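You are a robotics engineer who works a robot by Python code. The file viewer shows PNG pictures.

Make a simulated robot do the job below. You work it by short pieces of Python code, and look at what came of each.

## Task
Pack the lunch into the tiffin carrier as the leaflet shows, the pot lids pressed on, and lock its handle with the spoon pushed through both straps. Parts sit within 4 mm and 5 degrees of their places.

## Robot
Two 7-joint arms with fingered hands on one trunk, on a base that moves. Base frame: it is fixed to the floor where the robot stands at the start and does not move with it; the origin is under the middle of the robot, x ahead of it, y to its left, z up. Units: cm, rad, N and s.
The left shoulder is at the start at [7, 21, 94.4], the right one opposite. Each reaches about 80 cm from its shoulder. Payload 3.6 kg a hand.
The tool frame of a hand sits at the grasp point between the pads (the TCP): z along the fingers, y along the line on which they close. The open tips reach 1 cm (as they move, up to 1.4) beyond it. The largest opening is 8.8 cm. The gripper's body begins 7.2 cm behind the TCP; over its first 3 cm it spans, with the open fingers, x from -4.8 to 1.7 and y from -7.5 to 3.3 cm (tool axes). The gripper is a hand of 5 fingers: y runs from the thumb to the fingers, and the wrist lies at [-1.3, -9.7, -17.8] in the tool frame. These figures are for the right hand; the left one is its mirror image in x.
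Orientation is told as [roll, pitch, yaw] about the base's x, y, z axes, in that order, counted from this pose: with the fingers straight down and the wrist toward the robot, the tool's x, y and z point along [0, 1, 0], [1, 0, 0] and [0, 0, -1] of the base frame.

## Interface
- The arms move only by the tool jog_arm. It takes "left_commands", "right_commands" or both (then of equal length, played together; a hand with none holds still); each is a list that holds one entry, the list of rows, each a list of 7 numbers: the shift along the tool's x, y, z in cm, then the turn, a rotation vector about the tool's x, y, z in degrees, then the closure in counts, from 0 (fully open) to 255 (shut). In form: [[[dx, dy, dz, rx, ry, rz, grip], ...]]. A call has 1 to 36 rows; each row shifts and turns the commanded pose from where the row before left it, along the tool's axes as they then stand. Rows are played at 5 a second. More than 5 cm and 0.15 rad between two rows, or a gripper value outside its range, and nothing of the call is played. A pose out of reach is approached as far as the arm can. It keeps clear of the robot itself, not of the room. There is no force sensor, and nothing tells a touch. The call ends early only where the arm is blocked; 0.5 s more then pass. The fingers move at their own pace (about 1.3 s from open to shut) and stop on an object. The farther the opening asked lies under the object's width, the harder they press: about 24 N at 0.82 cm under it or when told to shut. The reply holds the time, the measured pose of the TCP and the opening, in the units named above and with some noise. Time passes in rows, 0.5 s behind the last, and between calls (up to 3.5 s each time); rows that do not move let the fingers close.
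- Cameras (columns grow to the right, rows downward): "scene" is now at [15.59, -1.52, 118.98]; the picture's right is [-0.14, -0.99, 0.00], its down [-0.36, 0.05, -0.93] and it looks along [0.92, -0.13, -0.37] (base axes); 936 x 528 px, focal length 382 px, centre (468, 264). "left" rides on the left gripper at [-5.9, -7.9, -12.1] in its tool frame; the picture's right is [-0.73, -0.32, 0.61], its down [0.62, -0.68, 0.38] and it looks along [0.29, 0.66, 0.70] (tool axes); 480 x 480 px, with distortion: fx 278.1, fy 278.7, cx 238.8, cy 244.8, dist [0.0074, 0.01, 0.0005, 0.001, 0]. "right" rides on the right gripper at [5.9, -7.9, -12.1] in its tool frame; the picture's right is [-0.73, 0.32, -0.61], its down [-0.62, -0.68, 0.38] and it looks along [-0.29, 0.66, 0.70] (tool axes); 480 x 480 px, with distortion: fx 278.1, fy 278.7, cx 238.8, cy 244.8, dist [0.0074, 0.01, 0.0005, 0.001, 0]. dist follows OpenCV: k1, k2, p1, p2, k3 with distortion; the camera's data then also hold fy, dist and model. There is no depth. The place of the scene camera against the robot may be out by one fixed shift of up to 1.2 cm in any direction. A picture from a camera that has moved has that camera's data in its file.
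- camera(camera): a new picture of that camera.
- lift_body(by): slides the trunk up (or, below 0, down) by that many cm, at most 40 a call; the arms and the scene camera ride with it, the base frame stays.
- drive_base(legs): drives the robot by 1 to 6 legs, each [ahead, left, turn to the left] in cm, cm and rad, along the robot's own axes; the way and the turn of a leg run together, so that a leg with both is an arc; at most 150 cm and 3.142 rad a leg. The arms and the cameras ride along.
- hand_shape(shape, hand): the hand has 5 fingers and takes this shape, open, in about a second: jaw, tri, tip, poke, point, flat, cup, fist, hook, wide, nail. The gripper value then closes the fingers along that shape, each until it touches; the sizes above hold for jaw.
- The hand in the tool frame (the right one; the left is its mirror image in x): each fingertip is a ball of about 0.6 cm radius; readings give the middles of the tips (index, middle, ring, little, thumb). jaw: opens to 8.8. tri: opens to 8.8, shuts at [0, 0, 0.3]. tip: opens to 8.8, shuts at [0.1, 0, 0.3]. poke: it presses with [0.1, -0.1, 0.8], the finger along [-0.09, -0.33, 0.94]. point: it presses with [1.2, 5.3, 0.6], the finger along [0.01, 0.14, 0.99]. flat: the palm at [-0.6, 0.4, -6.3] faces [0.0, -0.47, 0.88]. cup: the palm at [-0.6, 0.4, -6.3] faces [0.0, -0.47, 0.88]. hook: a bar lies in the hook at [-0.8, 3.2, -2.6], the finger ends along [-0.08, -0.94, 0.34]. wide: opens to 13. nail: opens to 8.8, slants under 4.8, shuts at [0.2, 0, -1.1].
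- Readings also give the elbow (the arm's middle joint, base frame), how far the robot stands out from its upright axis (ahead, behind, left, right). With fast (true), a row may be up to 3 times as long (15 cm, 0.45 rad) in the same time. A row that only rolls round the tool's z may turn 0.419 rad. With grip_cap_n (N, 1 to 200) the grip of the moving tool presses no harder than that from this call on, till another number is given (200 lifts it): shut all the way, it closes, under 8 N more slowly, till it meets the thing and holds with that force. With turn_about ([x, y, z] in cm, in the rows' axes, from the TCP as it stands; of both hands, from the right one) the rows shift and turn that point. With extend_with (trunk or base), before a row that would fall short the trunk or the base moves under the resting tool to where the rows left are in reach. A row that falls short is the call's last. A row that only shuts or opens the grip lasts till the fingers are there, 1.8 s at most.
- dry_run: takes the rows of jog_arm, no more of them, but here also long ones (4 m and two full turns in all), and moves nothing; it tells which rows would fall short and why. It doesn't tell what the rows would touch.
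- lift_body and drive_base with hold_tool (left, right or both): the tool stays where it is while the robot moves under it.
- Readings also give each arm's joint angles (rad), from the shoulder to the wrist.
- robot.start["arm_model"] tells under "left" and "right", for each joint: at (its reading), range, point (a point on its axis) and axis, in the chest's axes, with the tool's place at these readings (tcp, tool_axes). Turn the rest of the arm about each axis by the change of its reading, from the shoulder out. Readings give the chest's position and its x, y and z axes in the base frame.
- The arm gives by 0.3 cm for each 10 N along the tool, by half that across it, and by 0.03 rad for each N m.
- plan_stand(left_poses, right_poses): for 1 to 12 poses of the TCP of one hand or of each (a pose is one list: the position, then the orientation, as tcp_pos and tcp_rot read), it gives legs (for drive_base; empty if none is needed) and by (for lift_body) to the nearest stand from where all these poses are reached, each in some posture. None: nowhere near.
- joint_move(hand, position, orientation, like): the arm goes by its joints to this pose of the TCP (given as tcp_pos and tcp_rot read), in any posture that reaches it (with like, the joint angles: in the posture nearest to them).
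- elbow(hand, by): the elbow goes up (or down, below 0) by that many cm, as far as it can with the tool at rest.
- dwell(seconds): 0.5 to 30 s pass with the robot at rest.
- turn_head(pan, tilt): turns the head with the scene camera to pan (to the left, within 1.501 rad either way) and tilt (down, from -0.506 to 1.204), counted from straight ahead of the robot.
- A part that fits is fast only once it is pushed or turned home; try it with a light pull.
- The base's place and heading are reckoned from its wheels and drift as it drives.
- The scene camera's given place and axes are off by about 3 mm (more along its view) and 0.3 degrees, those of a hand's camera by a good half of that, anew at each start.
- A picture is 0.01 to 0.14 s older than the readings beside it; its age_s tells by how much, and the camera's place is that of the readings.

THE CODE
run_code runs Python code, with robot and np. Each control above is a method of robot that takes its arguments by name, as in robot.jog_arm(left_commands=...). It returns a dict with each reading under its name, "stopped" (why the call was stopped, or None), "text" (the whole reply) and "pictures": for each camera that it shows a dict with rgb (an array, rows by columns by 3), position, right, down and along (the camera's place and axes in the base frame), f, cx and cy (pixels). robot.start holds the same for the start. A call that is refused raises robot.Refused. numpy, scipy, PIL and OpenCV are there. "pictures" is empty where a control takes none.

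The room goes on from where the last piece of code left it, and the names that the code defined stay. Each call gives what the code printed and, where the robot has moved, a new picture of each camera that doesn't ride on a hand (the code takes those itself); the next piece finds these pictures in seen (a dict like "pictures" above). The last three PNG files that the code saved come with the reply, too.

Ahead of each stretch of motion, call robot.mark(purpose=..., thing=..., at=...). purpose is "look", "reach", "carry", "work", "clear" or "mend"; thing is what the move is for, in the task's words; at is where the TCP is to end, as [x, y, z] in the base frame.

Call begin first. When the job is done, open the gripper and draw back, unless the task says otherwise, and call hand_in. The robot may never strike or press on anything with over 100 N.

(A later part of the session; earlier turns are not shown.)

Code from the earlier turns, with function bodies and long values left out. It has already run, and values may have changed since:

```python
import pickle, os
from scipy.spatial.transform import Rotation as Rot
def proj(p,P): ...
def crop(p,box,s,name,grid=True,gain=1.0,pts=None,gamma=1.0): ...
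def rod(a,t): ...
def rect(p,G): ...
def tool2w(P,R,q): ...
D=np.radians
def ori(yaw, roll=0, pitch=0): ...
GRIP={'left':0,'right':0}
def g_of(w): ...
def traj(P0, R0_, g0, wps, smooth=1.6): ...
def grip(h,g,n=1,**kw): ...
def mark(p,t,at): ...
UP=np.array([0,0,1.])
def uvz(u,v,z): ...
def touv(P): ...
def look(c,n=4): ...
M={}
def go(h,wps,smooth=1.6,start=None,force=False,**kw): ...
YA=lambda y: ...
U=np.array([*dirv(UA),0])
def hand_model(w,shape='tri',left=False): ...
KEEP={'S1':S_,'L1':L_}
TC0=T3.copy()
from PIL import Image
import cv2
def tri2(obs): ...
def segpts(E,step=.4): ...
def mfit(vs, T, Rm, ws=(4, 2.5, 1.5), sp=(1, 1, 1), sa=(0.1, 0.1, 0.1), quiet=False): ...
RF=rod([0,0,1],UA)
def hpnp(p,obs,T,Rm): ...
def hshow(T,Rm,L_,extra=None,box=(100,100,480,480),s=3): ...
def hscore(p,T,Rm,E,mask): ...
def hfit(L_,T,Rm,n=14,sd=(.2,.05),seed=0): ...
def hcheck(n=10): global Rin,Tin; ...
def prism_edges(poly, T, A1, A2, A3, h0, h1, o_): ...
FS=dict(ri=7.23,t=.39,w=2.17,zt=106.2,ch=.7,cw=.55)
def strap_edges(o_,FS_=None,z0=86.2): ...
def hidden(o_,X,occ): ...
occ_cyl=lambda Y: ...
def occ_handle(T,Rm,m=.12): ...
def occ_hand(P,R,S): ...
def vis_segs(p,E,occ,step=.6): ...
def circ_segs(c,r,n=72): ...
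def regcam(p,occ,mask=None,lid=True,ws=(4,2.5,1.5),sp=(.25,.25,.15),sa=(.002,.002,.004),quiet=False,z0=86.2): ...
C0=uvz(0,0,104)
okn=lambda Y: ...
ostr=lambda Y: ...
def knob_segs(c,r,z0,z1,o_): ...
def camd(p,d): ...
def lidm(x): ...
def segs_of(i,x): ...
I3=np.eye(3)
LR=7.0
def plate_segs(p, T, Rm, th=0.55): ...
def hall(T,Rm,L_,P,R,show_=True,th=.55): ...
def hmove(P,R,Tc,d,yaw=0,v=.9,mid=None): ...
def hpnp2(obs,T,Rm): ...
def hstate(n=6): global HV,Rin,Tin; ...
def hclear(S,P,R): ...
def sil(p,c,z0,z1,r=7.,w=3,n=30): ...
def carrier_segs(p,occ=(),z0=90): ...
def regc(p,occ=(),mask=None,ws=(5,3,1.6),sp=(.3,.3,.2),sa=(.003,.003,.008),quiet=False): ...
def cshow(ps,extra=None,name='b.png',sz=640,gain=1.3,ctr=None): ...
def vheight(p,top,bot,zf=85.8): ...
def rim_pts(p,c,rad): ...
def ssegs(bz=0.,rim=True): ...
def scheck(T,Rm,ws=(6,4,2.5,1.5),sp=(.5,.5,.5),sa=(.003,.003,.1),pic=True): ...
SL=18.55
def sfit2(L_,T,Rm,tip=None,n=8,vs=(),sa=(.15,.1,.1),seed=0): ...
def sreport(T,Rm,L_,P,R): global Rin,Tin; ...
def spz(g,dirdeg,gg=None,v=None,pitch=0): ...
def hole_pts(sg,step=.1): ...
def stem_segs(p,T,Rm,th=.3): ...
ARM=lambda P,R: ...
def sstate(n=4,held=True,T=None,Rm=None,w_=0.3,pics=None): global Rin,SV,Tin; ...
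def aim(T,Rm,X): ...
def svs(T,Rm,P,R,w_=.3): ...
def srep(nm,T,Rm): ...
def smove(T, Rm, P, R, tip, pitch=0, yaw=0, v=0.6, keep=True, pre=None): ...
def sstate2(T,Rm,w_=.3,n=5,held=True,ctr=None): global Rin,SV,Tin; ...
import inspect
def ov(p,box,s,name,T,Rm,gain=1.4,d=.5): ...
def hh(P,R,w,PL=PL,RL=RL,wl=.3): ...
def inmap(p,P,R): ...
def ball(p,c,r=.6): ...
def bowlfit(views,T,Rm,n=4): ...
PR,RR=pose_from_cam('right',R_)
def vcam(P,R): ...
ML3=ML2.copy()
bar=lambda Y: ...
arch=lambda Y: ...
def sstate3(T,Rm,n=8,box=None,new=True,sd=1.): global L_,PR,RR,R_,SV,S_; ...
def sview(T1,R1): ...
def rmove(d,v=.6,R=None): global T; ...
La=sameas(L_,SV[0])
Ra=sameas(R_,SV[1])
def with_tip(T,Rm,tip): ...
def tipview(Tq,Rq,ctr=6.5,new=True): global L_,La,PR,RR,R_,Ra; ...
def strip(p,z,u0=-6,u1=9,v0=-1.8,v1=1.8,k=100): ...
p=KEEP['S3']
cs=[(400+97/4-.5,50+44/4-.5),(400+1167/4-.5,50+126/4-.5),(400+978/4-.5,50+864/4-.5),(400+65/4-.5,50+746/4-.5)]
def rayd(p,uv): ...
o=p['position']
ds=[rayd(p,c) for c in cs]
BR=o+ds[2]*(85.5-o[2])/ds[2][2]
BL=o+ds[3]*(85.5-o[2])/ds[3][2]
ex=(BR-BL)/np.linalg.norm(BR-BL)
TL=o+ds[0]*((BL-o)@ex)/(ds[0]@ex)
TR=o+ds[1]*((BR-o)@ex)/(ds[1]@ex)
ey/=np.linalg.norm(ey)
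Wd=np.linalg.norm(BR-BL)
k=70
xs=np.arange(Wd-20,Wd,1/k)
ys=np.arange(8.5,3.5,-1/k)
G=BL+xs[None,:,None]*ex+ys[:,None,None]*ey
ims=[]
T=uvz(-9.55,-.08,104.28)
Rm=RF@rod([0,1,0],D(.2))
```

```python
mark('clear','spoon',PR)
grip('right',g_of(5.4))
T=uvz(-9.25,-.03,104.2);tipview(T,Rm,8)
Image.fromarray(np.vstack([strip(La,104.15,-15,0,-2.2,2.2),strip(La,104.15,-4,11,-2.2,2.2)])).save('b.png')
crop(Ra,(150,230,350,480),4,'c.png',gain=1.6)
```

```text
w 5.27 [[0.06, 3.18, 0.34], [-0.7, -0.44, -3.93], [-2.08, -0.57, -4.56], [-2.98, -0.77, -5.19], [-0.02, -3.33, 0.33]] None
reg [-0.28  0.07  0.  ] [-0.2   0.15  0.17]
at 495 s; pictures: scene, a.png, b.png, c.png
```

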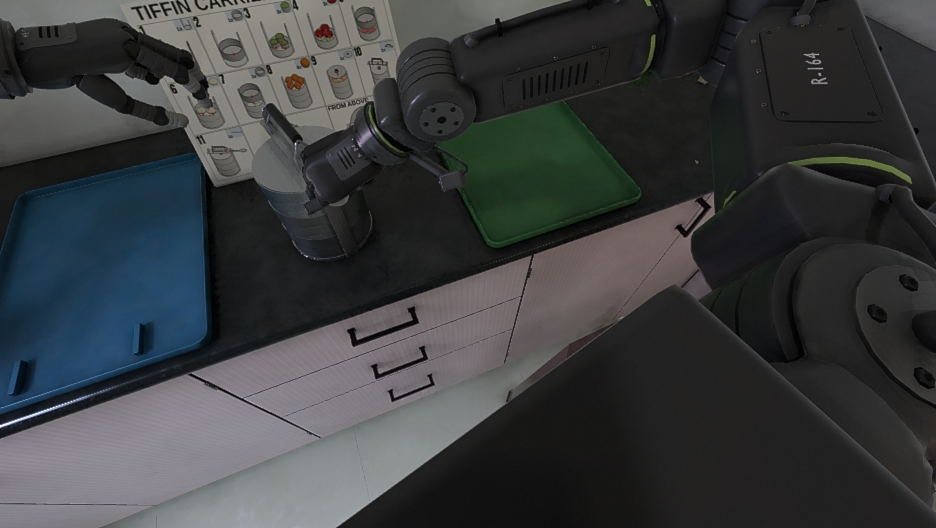

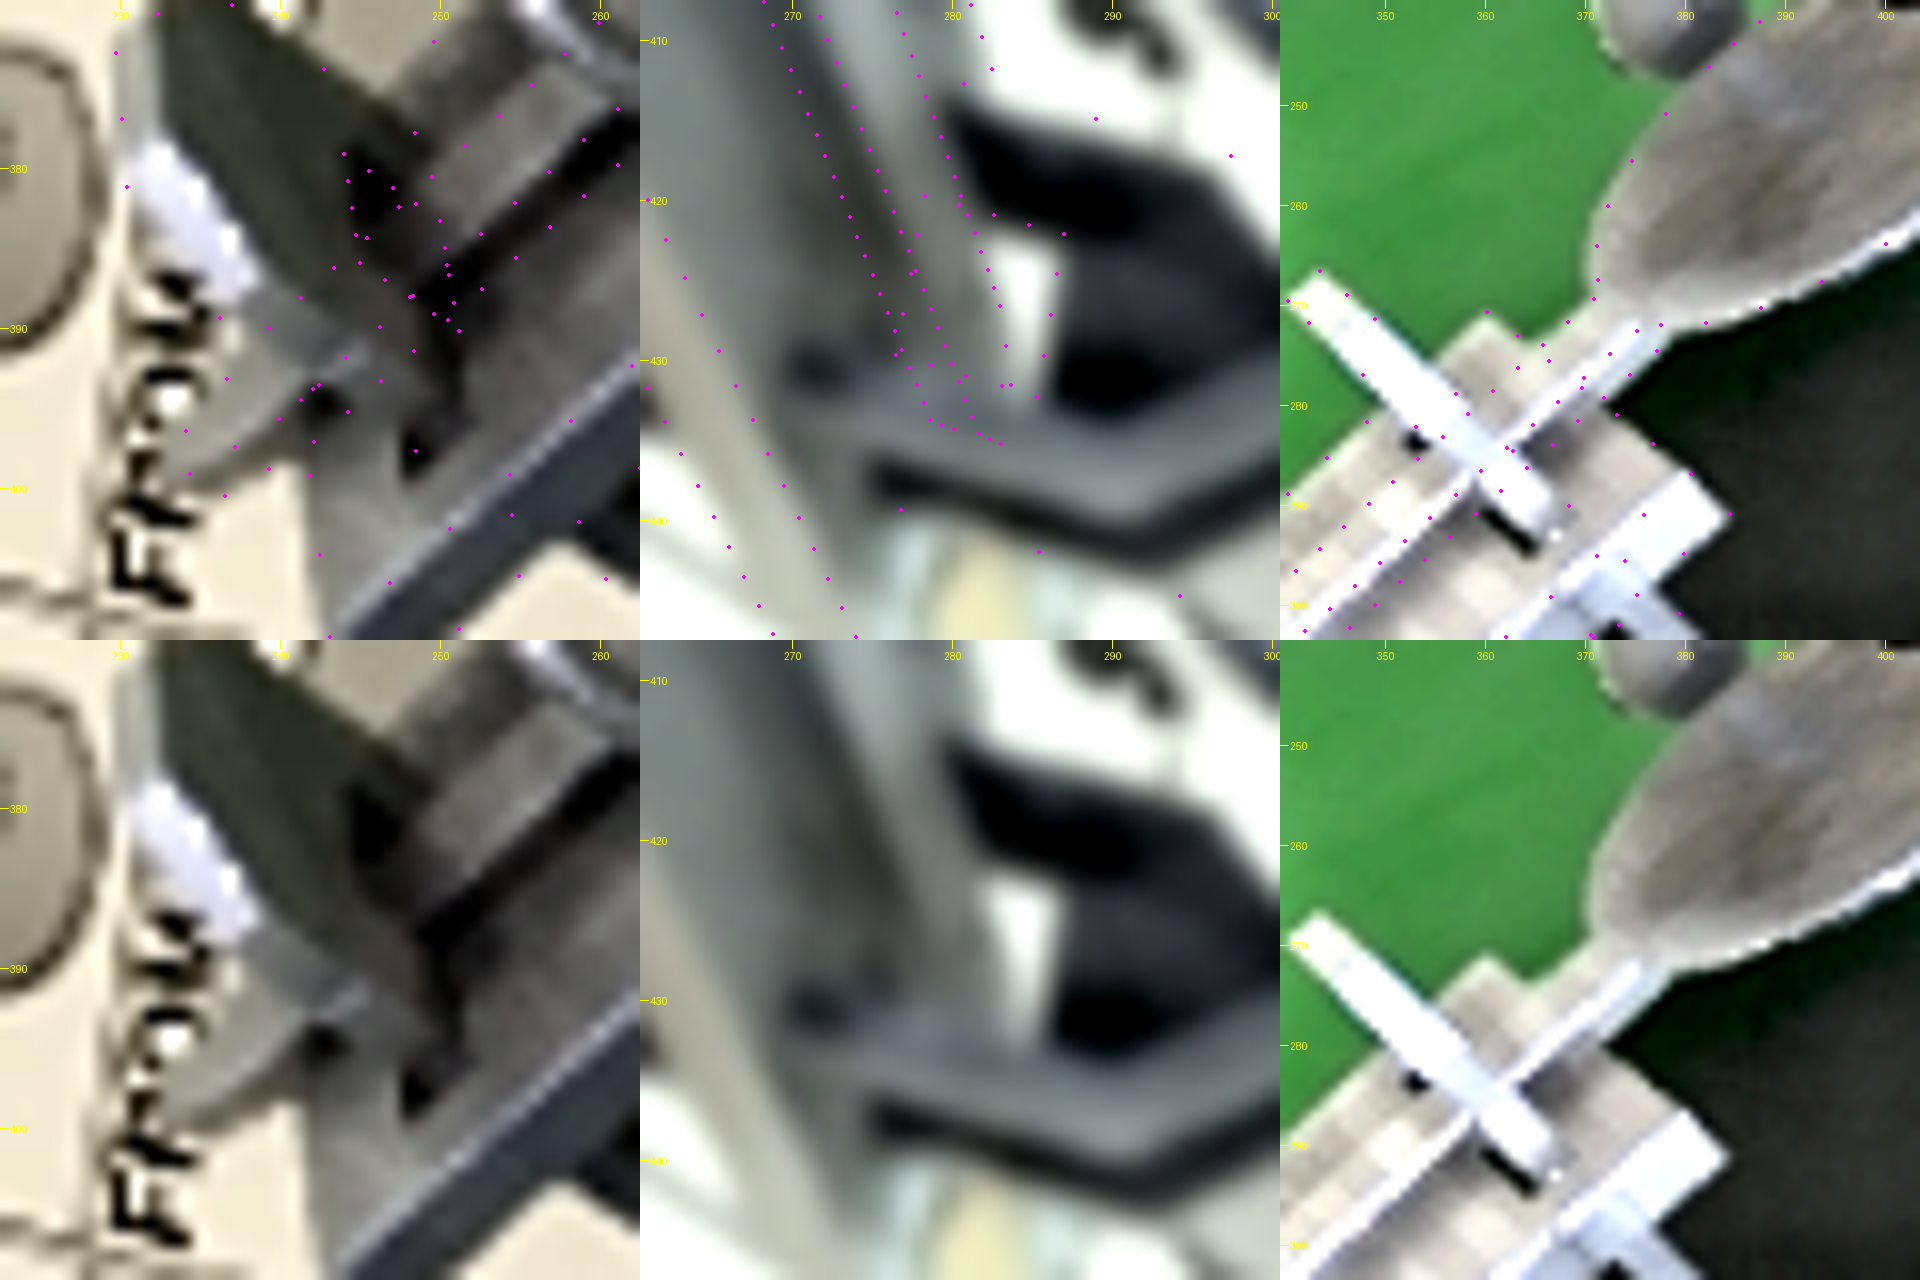

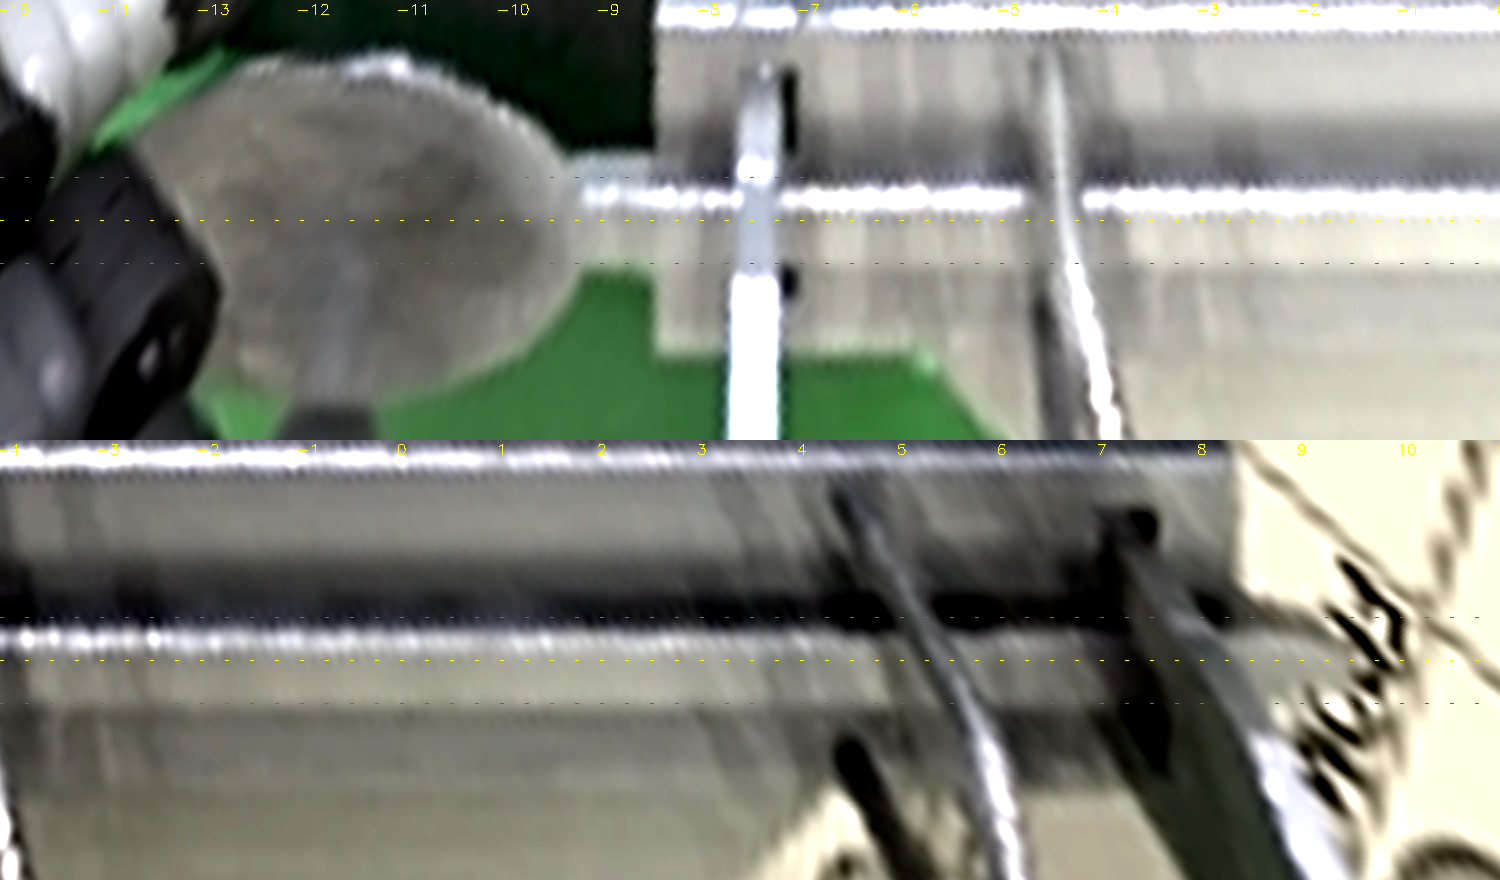

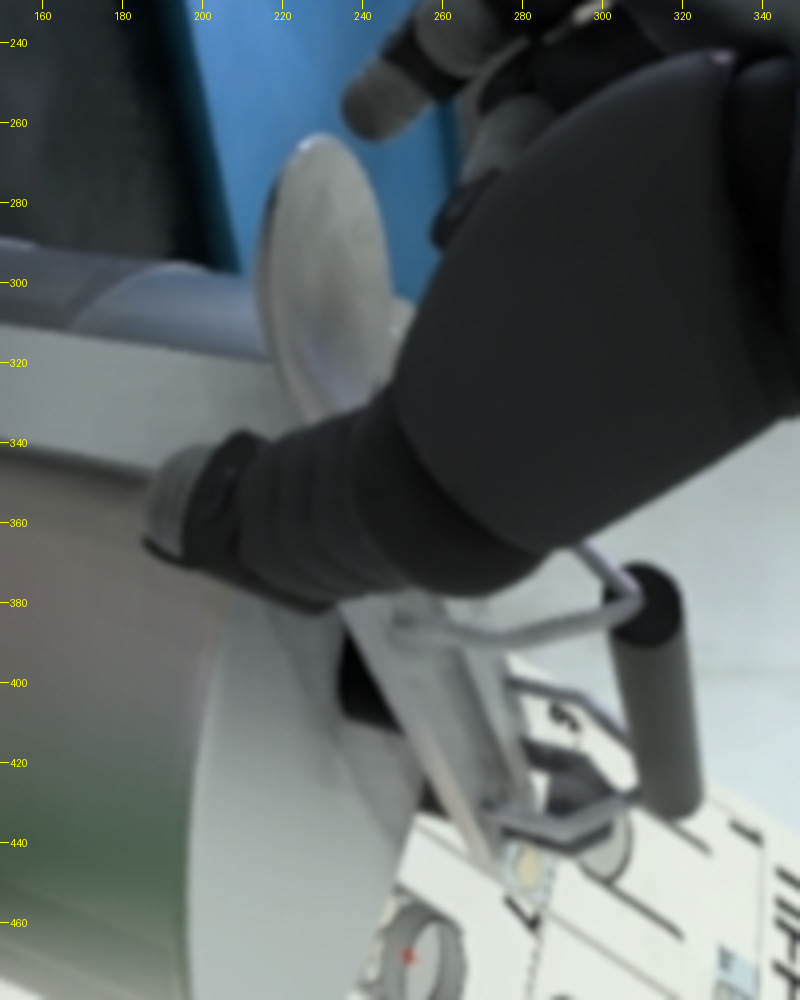

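```python
R2=ori(YA(62),5,2);P2=uvz(-14.5,-14,107.5)
wps=[(PR-RR[:,2]*3.6+[0,0,.4],RR,None,1.6),(P2,R2,g_of(7),3.5)]
tr=traj(PR,RR,GRIP['right'],wps,1.4)
bw=T+np.array([[-2.5+a*2.55*np.cos(t),a*1.7*np.sin(t),0] for t in np.linspace(0,6.28,24) for a in(1,.5)])@Rm.T
cl=[]
for p_,r_,g_ in tr:
    S=hand_model(8.8*(1-g_/255),'tip');X=tool2w(p_,r_,S[:,:3]);cl.append((round((np.linalg.norm(X[:,None]-bw[None],axis=-1)-S[:,3:4]).min(),2),min(hclear(S,p_,r_))))
print(cl);assert min(c[0] for c in cl)>.7 and min(c[1] for c in cl)>2
mark('clear','spoon',P2)
go('right',wps,start=(PR,RR),smooth=1.4)
L_=look('left',16);R_=look('right',16);S_=look('scene',16)
crop(L_,(200,180,480,480),4.5,'a.png',gain=1.4);crop(R_,(60,40,400,380),4,'b.png',gain=1.5);crop(S_,(220,80,400,280),6,'c.png',gain=1.6)
```

```text
[(np.float64(0.77), 3.36), (np.float64(1.21), 4.25), (np.float64(2.28), 5.39), (np.float64(2.45), 5.98), (np.float64(2.34), 5.86), (np.float64(2.49), 5.7), (np.float64(3.24), 5.85), (np.float64(4.56), 6.54), (np.float64(6.22), 7.66), (np.float64(7.87), 8.96), (np.float64(8.56), 9.55)]
rows 11 err [0.04 0.04 0.22] [ 0.03 -0.01  0.28]
right t 497.6 P [ 84.71 -14.49 107.72] rpy [ 5.   -2.02 75.23] w 7.09 q [1.819, 1.199, -1.798, 1.833, 2.121, -1.025, -0.648] stop None
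at 498 s; pictures: scene, a.png, b.png, c.png
```

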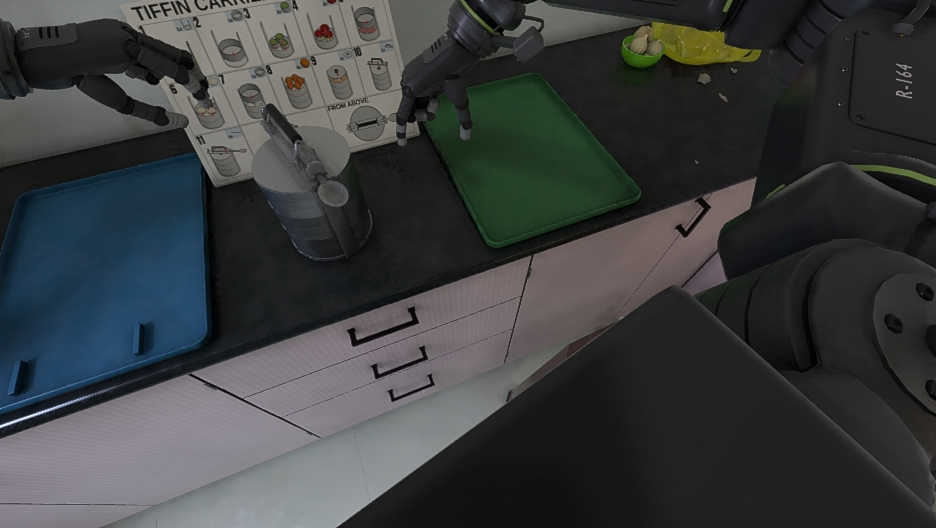

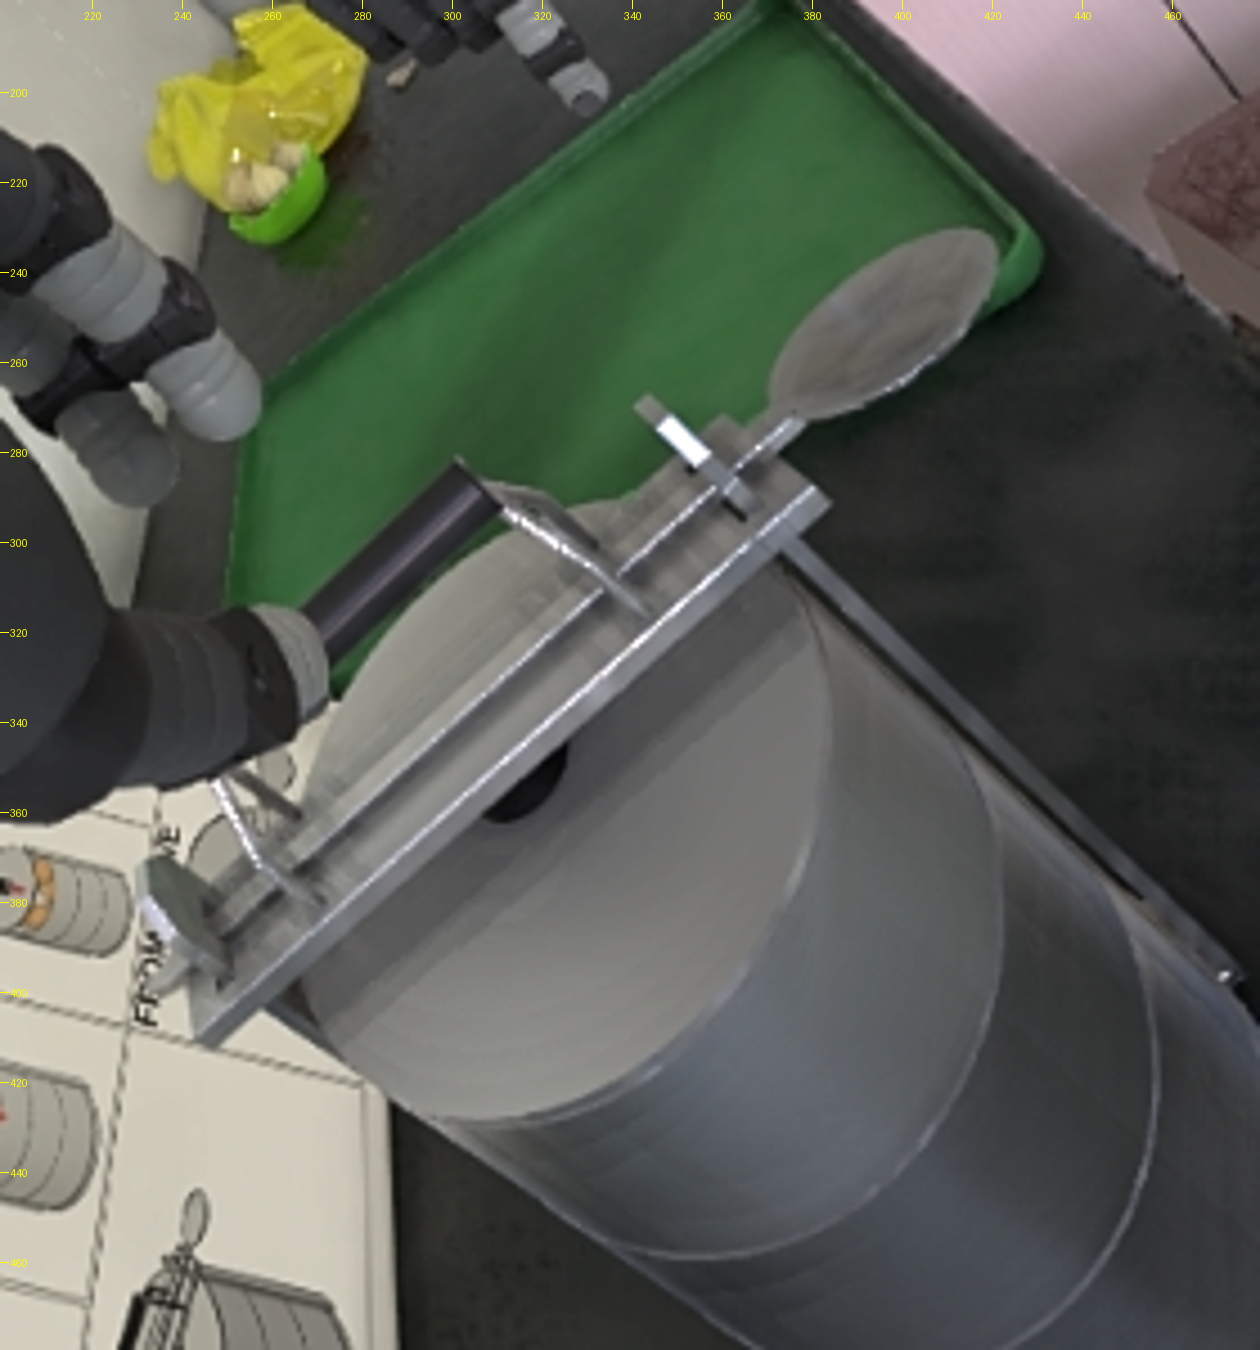

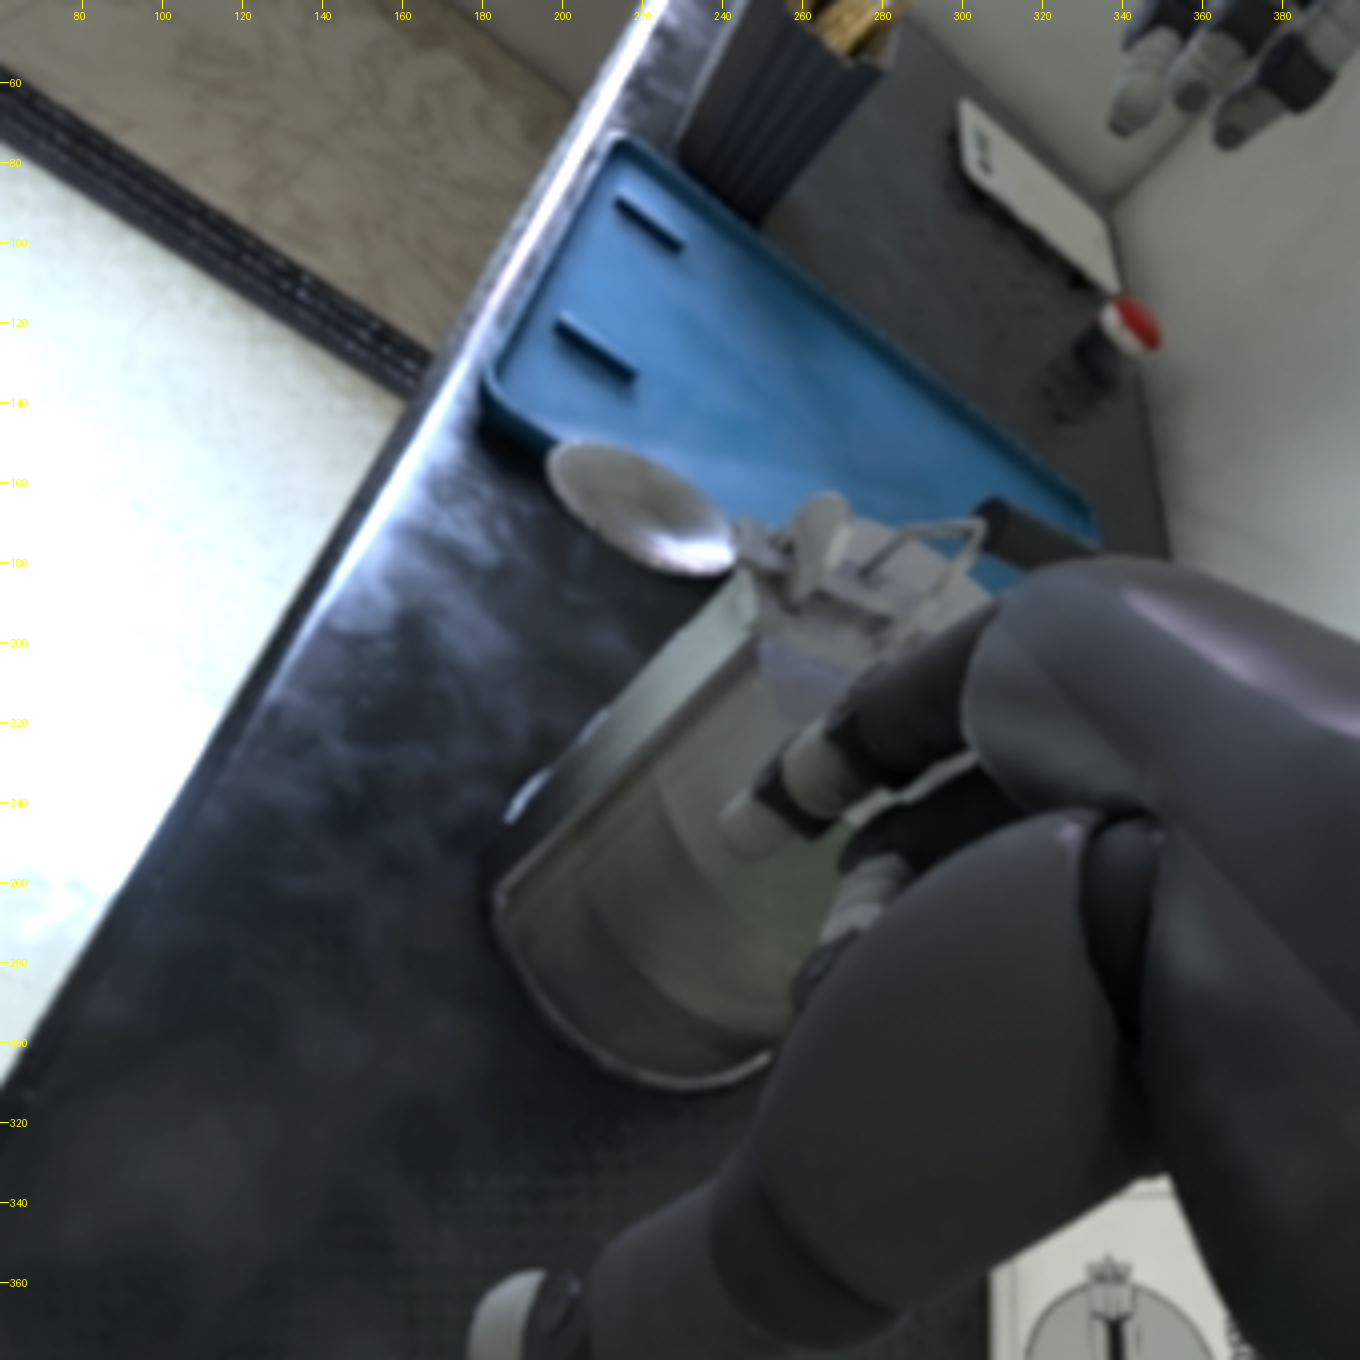

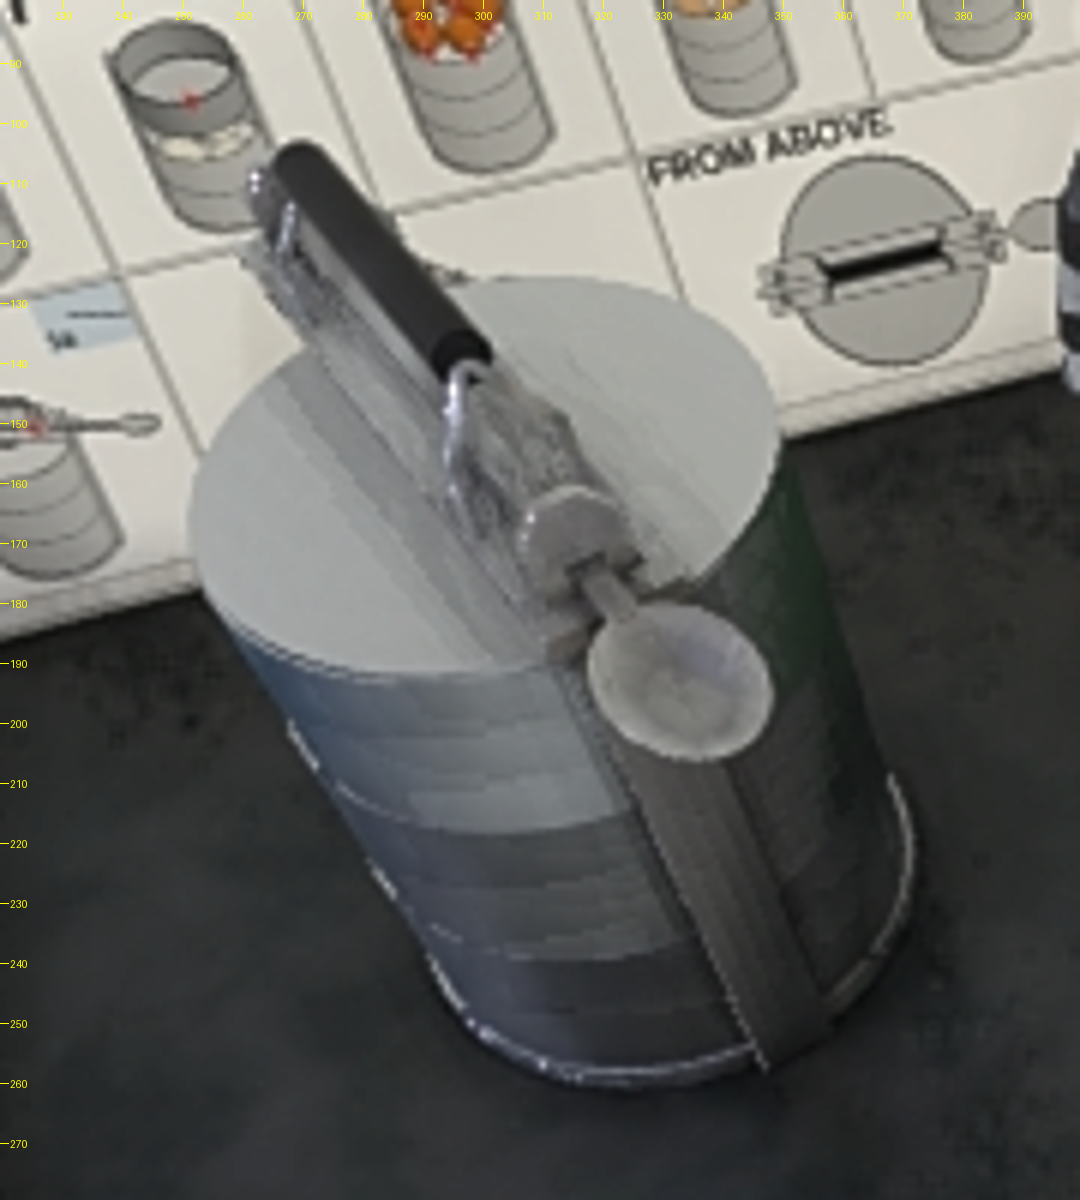

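```python
print(M.keys(),LR,touv(M['lidon']),touv(M['plate']),C0)
```

```text
dict_keys(['l3', 'c1', 'c2', 'c3', 'i1', 'i2', 'i3', 't2', 't3', 'lid', 'l1', 'l2', 'o1', 'o2', 'o3', 'o4', 'hFR', 'hFL', 'hNL', 'hNR', 'slotN', 'holeF', 'holeN', 'rest1', 'rest2', 'knob', 'o5', 'tier1', 'frame', 'tier2', 'tier3', 'lidon', 'plate']) 7.0 [  0.03  -0.29 101.79] [  0.04  -0.07 103.82] [ 95.61   2.39 104.  ]
at 498 s; pictures: none, as the robot has not moved
```

```python
L_=look('left',24);S_=look('scene',24)
osp=lambda Y:(lambda Z:(Z[...,0]>-5.3)&(Z[...,0]<SL+.2)&(abs(Z[...,1])<np.where(Z[...,0]<0,1.9,.55))&(abs(Z[...,2]+.15)<.35))((Y-T)@Rm)
oh=occ_handle(M['plate'],RF,.1)
def regs(p,mask):
    p=regc(p,[osp],mask,quiet=True)
    E=vis_segs(p,[e for e in strap_edges(p['position'],z0=86.5) if e[2]],[osp,occ_cyl,oh,okn],.8)
    T_,Q=mfit([(p,[(a-C0,b_-C0) for a,b_ in E],mask)],C0,I3,ws=(2,1.4),sp=(.15,.15,.05),sa=(.002,.002,.004))
    q=dict(p);q['position']=C0+Q.T@(p['position']-T_)
    for a in('right','down','along'):q[a]=Q.T@p[a]
    return q
Ls,Ss=regs(L_,ML3),regs(S_,None)
def cfit(c,r,views,occ,szz=.15):
    vs=[(p,[(a-c,b_-c) for a,b_ in vis_segs(p,circ_segs(c,r),occ,5)],m) for p,m in views]
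    return mfit(vs,c,I3,ws=(2.5,1.5),sp=(.3,.3,szz),sa=(.01,.01,.001))
for nm,vw in(('both',[(Ls,ML3),(Ss,None)]),('scene',[(Ss,None)])):
    c,Q=cfit(M['lidon'],LR,vw,[oh,okn,ostr,osp]);print('lid',nm,touv(c))
Tp=M['plate'];vs=[(p,[(RF.T@(a-Tp),RF.T@(b_-Tp)) for a,b_ in vis_segs(p,[(Tp+RF@a,Tp+RF@b_) for a,b_ in plate_segs(p,Tp,RF,.58)[:-8]],[bar,ostr,osp],1.5)],m) for p,m in((Ls,ML3),(Ss,None))]
c,Q=mfit(vs,Tp,RF,ws=(2,1.4),sp=(.2,.2,.2),sa=(.03,.02,.02));print('plate',touv(c),np.degrees(Rot.from_matrix(RF.T@Q).as_rotvec()))
vs=[(p,[(Rm.T@(a-T),Rm.T@(b_-T)) for a,b_ in vis_segs(p,[(T+Rm@a,T+Rm@b_) for a,b_ in stem_segs(p,T,Rm)],[ostr,bar,arch],.8)],m) for p,m in((Ls,ML3),(Ss,None))]
Tf,Rf=mfit(vs,T,Rm,ws=(2,1.4),sp=(.2,.2,.2),sa=(.08,.02,.02));srep('spoon',Tf,Rf)
for k_ in('tier1','tier2','tier3','frame'):print(k_,touv(M[k_]))
ims=[]
for p,bx,s in((Ss,(235,95,385,270),6.5),(Ls,(225,220,480,480),4.375)):
    crop(p,bx,s,'t.png',gain=1.6,pts=proj(p,np.vstack([segpts(carrier_segs(p,(),86),.8),Tf+segpts(ssegs(),.6)@Rf.T])));ims.append(np.array(Image.open('t.png'))[:1130])
for f in('t.png','b.png','c.png'):os.remove(f)
Image.fromarray(np.hstack(ims)).save('a.png')
```

```text
mfit d [-0.01  0.01  0.02] [ 0.09  0.02 -0.07] [195] med 0.22
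mfit d [-0.03 -0.02 -0.  ] [ 0.06  0.   -0.11] [73] med 0.22
mfit d [ 0.   -0.01  0.05] [-0.01 -0.02 -0.  ] [66, 106] med 0.14
lid both [  0.02  -0.31 101.84]
mfit d [ 0.07 -0.01 -0.  ] [-0.   -0.01  0.  ] [105] med 0.10
lid scene [  0.1   -0.32 101.79]
mfit d [0.04 0.02 0.  ] [-0.65 -0.35  0.55] [163, 112] med 0.34
plate [  0.08  -0.06 103.82] [-0.65 -0.35  0.55]
mfit d [ 0.12 -0.03 -0.04] [-1.85 -0.24  0.21] [153, 127] med 0.19
spoon tip [  9.41  -0.02 104.02] neck [ -9.14  -0.09 104.01] near hole [ -0.09 104.01] far hole [ -0.03 104.02] ang [-1.85 -0.04  0.21]
tier1 [-0.17  0.13 91.34]
tier2 [-0.16  0.04 96.4 ]
tier3 [ -0.18   0.02 101.56]
frame [ 0.01  0.09 85.9 ]
at 498 s; pictures: none, as the robot has not moved
```

```python
Image.fromarray(np.hstack(ims)).save('f1.png')
crop(Ss,(240,140,320,250),11,'f2.png',gain=2.0)
crop(Ls,(270,340,430,480),8,'f3.png',gain=1.7)
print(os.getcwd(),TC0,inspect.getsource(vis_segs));print(FS)
```

```text
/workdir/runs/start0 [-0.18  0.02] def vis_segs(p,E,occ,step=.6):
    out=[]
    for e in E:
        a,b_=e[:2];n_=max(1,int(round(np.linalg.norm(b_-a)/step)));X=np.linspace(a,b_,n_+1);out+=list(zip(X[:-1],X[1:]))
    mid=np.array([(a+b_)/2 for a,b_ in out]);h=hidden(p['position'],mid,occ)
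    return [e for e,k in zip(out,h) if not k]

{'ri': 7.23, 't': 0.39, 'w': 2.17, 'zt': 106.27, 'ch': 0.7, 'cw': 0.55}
at 498 s; pictures: f2.png, f3.png
```

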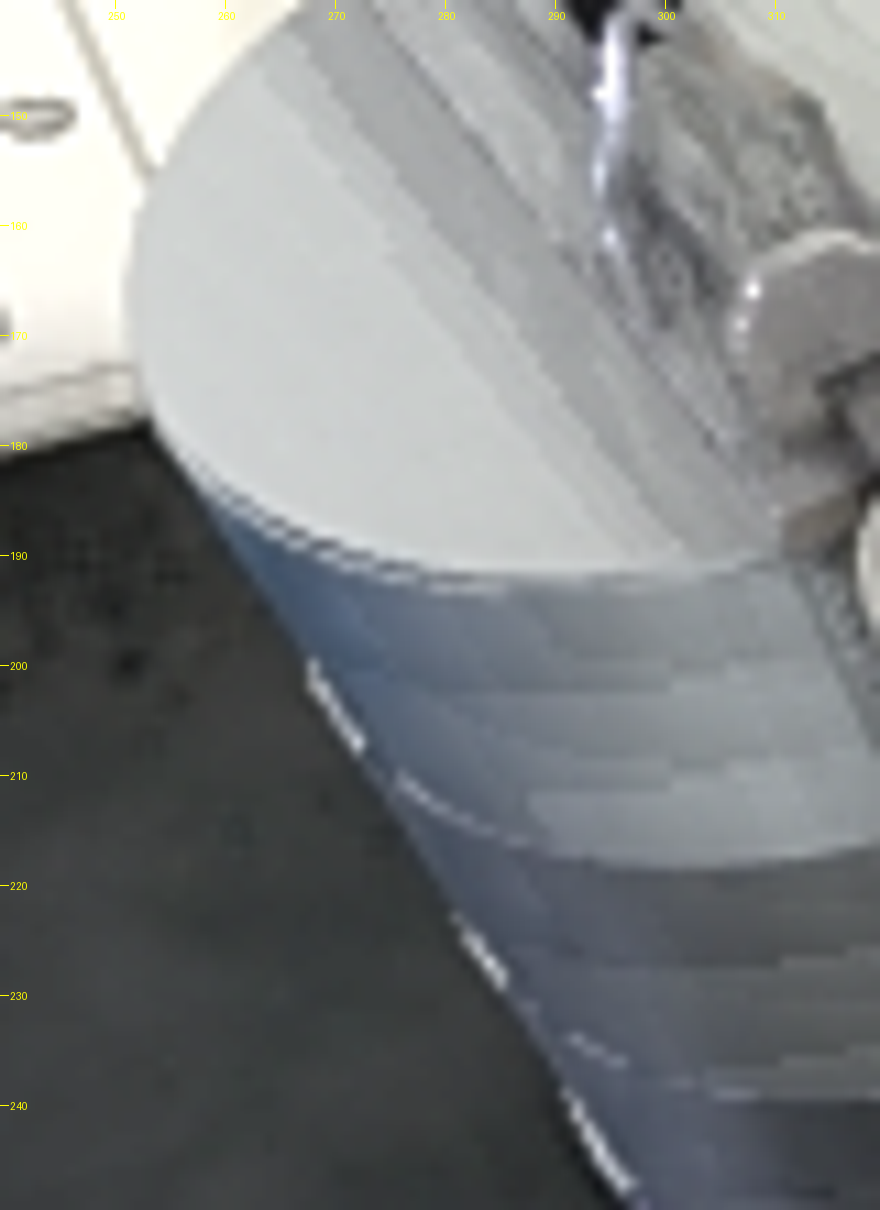

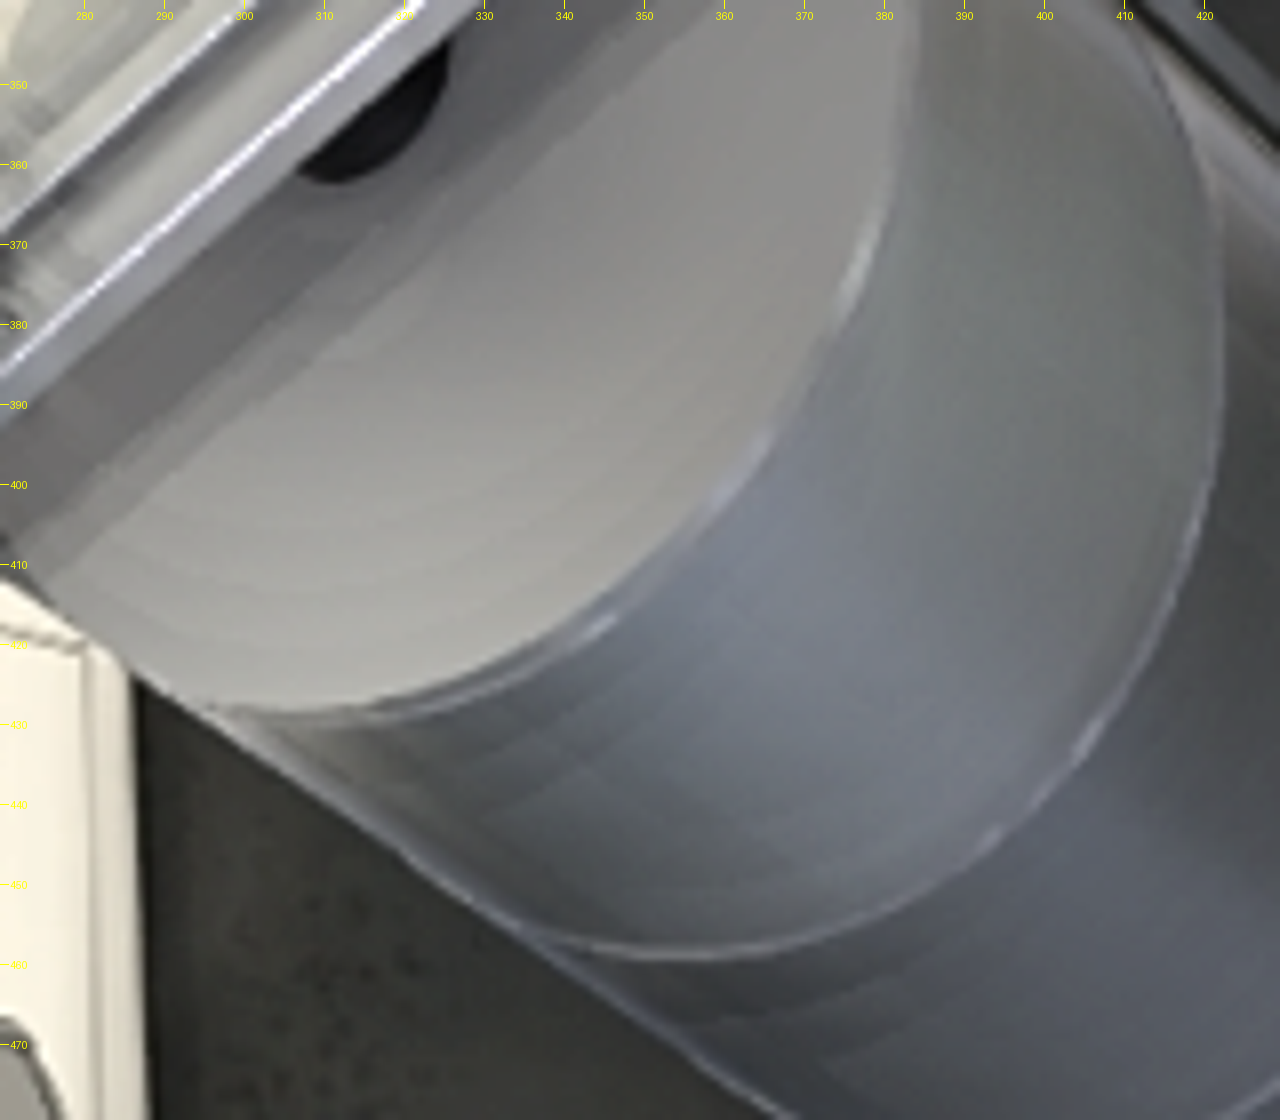

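```python
def sil(p,c,r,z0,z1):
    o=p['position'];d=c[:2]-o[:2];L=np.linalg.norm(d);d=d/L;n=np.array([-d[1],d[0]]);a=r/L;b=np.sqrt(1-a*a)
    return [(np.r_[c[:2]+r*(s*b*n-a*d),z0],np.r_[c[:2]+r*(s*b*n-a*d),z1]) for s in(1,-1)],np.r_[n,0]
def edge_off(p,a,b,n,w=.7):
    ts=np.linspace(0,1,25);os_=np.arange(-w,w,.01);G=a+ts[:,None,None]*(b-a)+os_[None,:,None]*n
    im=rect(p,G)[0].astype(float);pr=im.mean(0);g=np.linalg.norm(np.gradient(cv2.GaussianBlur(pr,(1,0),sigmaX=.1,sigmaY=3),axis=0),axis=1)
    i=g.argmax();s=slice(max(0,i-10),i+11);return float((os_[s]*g[s]).sum()/g[s].sum()),float(g[i])
c0=uvz(0,0,0)
for nm,p in [('now',Ss),('left',Ls)]+[(k_,regs(KEEP[k_],None)) for k_ in('S14','S15')]:
    print(nm,touv(p['position']))
    for t_,(z0,z1) in (('t1',(87.3,90.5)),('t2',(92.3,95.6)),('t3',(97.4,100.6))):
        E,n=sil(p,c0,7.0,z0,z1);o_=[edge_off(p,a,b,n) for a,b in E];print('  ',t_,np.round(RF.T@n,2),'L %.2f (%.1f) R %.2f (%.1f) centre %.2f r %.2f'%(o_[0][0],o_[0][1],o_[1][0],o_[1][1],(o_[0][0]+o_[1][0])/2,7+(o_[0][0]-o_[1][0])/2))
# face-on rectification through the axis
p=Ss;E,n=sil(p,c0,7,0,1);k=55;xs=np.arange(8.5,-8.5,-1/k);zs=np.arange(108,82,-1/k);G=c0+xs[None,:,None]*n+zs[:,None,None]*UP
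im=np.clip(rect(p,G)[0]*1.9,0,255).astype(np.uint8).copy()
for x in(-7.09,0,7.09):
    for y in range(0,im.shape[0],16):im[y:y+2,int((8.5-x)*k)]=(255,0,255)
Image.fromarray(im).save('a.png')
```

```text
mfit d [ 0.   -0.02  0.  ] [0.02 0.01 0.04] [48] med 0.24
mfit d [-0.  0.  0.] [0.06 0.   0.03] [81] med 0.20
now [-48.91   7.64 140.66]
   t1 [0.15 0.99 0.  ] L 0.02 (2.2) R 0.01 (1.1) centre 0.02 r 7.01
   t2 [0.15 0.99 0.  ] L -0.08 (1.7) R -0.07 (0.7) centre -0.08 r 7.00
   t3 [0.15 0.99 0.  ] L -0.21 (2.1) R 0.28 (1.3) centre 0.03 r 6.76
left [ -6.81  21.83 121.55]
   t1 [0.95 0.3  0.  ] L -0.08 (1.3) R -0.06 (4.7) centre -0.07 r 6.99
   t2 [0.95 0.3  0.  ] L -0.08 (3.5) R -0.02 (4.5) centre -0.05 r 6.97
   t3 [0.95 0.3  0.  ] L -0.13 (7.8) R -0.23 (5.2) centre -0.18 r 7.05
S14 [-37.47   4.43 140.6 ]
   t1 [0.12 0.99 0.  ] L 0.05 (2.7) R 0.09 (1.4) centre 0.07 r 6.98
   t2 [0.12 0.99 0.  ] L -0.08 (2.4) R -0.05 (1.1) centre -0.06 r 6.98
   t3 [0.12 0.99 0.  ] L -0.19 (1.7) R -0.03 (2.0) centre -0.11 r 6.92
S15 [-49.     7.62 140.76]
   t1 [0.15 0.99 0.  ] L 0.02 (2.5) R 0.03 (0.9) centre 0.03 r 7.00
   t2 [0.15 0.99 0.  ] L -0.09 (2.4) R -0.08 (0.7) centre -0.08 r 7.00
   t3 [0.15 0.99 0.  ] L -0.21 (1.3) R 0.06 (1.3) centre -0.08 r 6.86
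at 498 s; pictures: a.png
```

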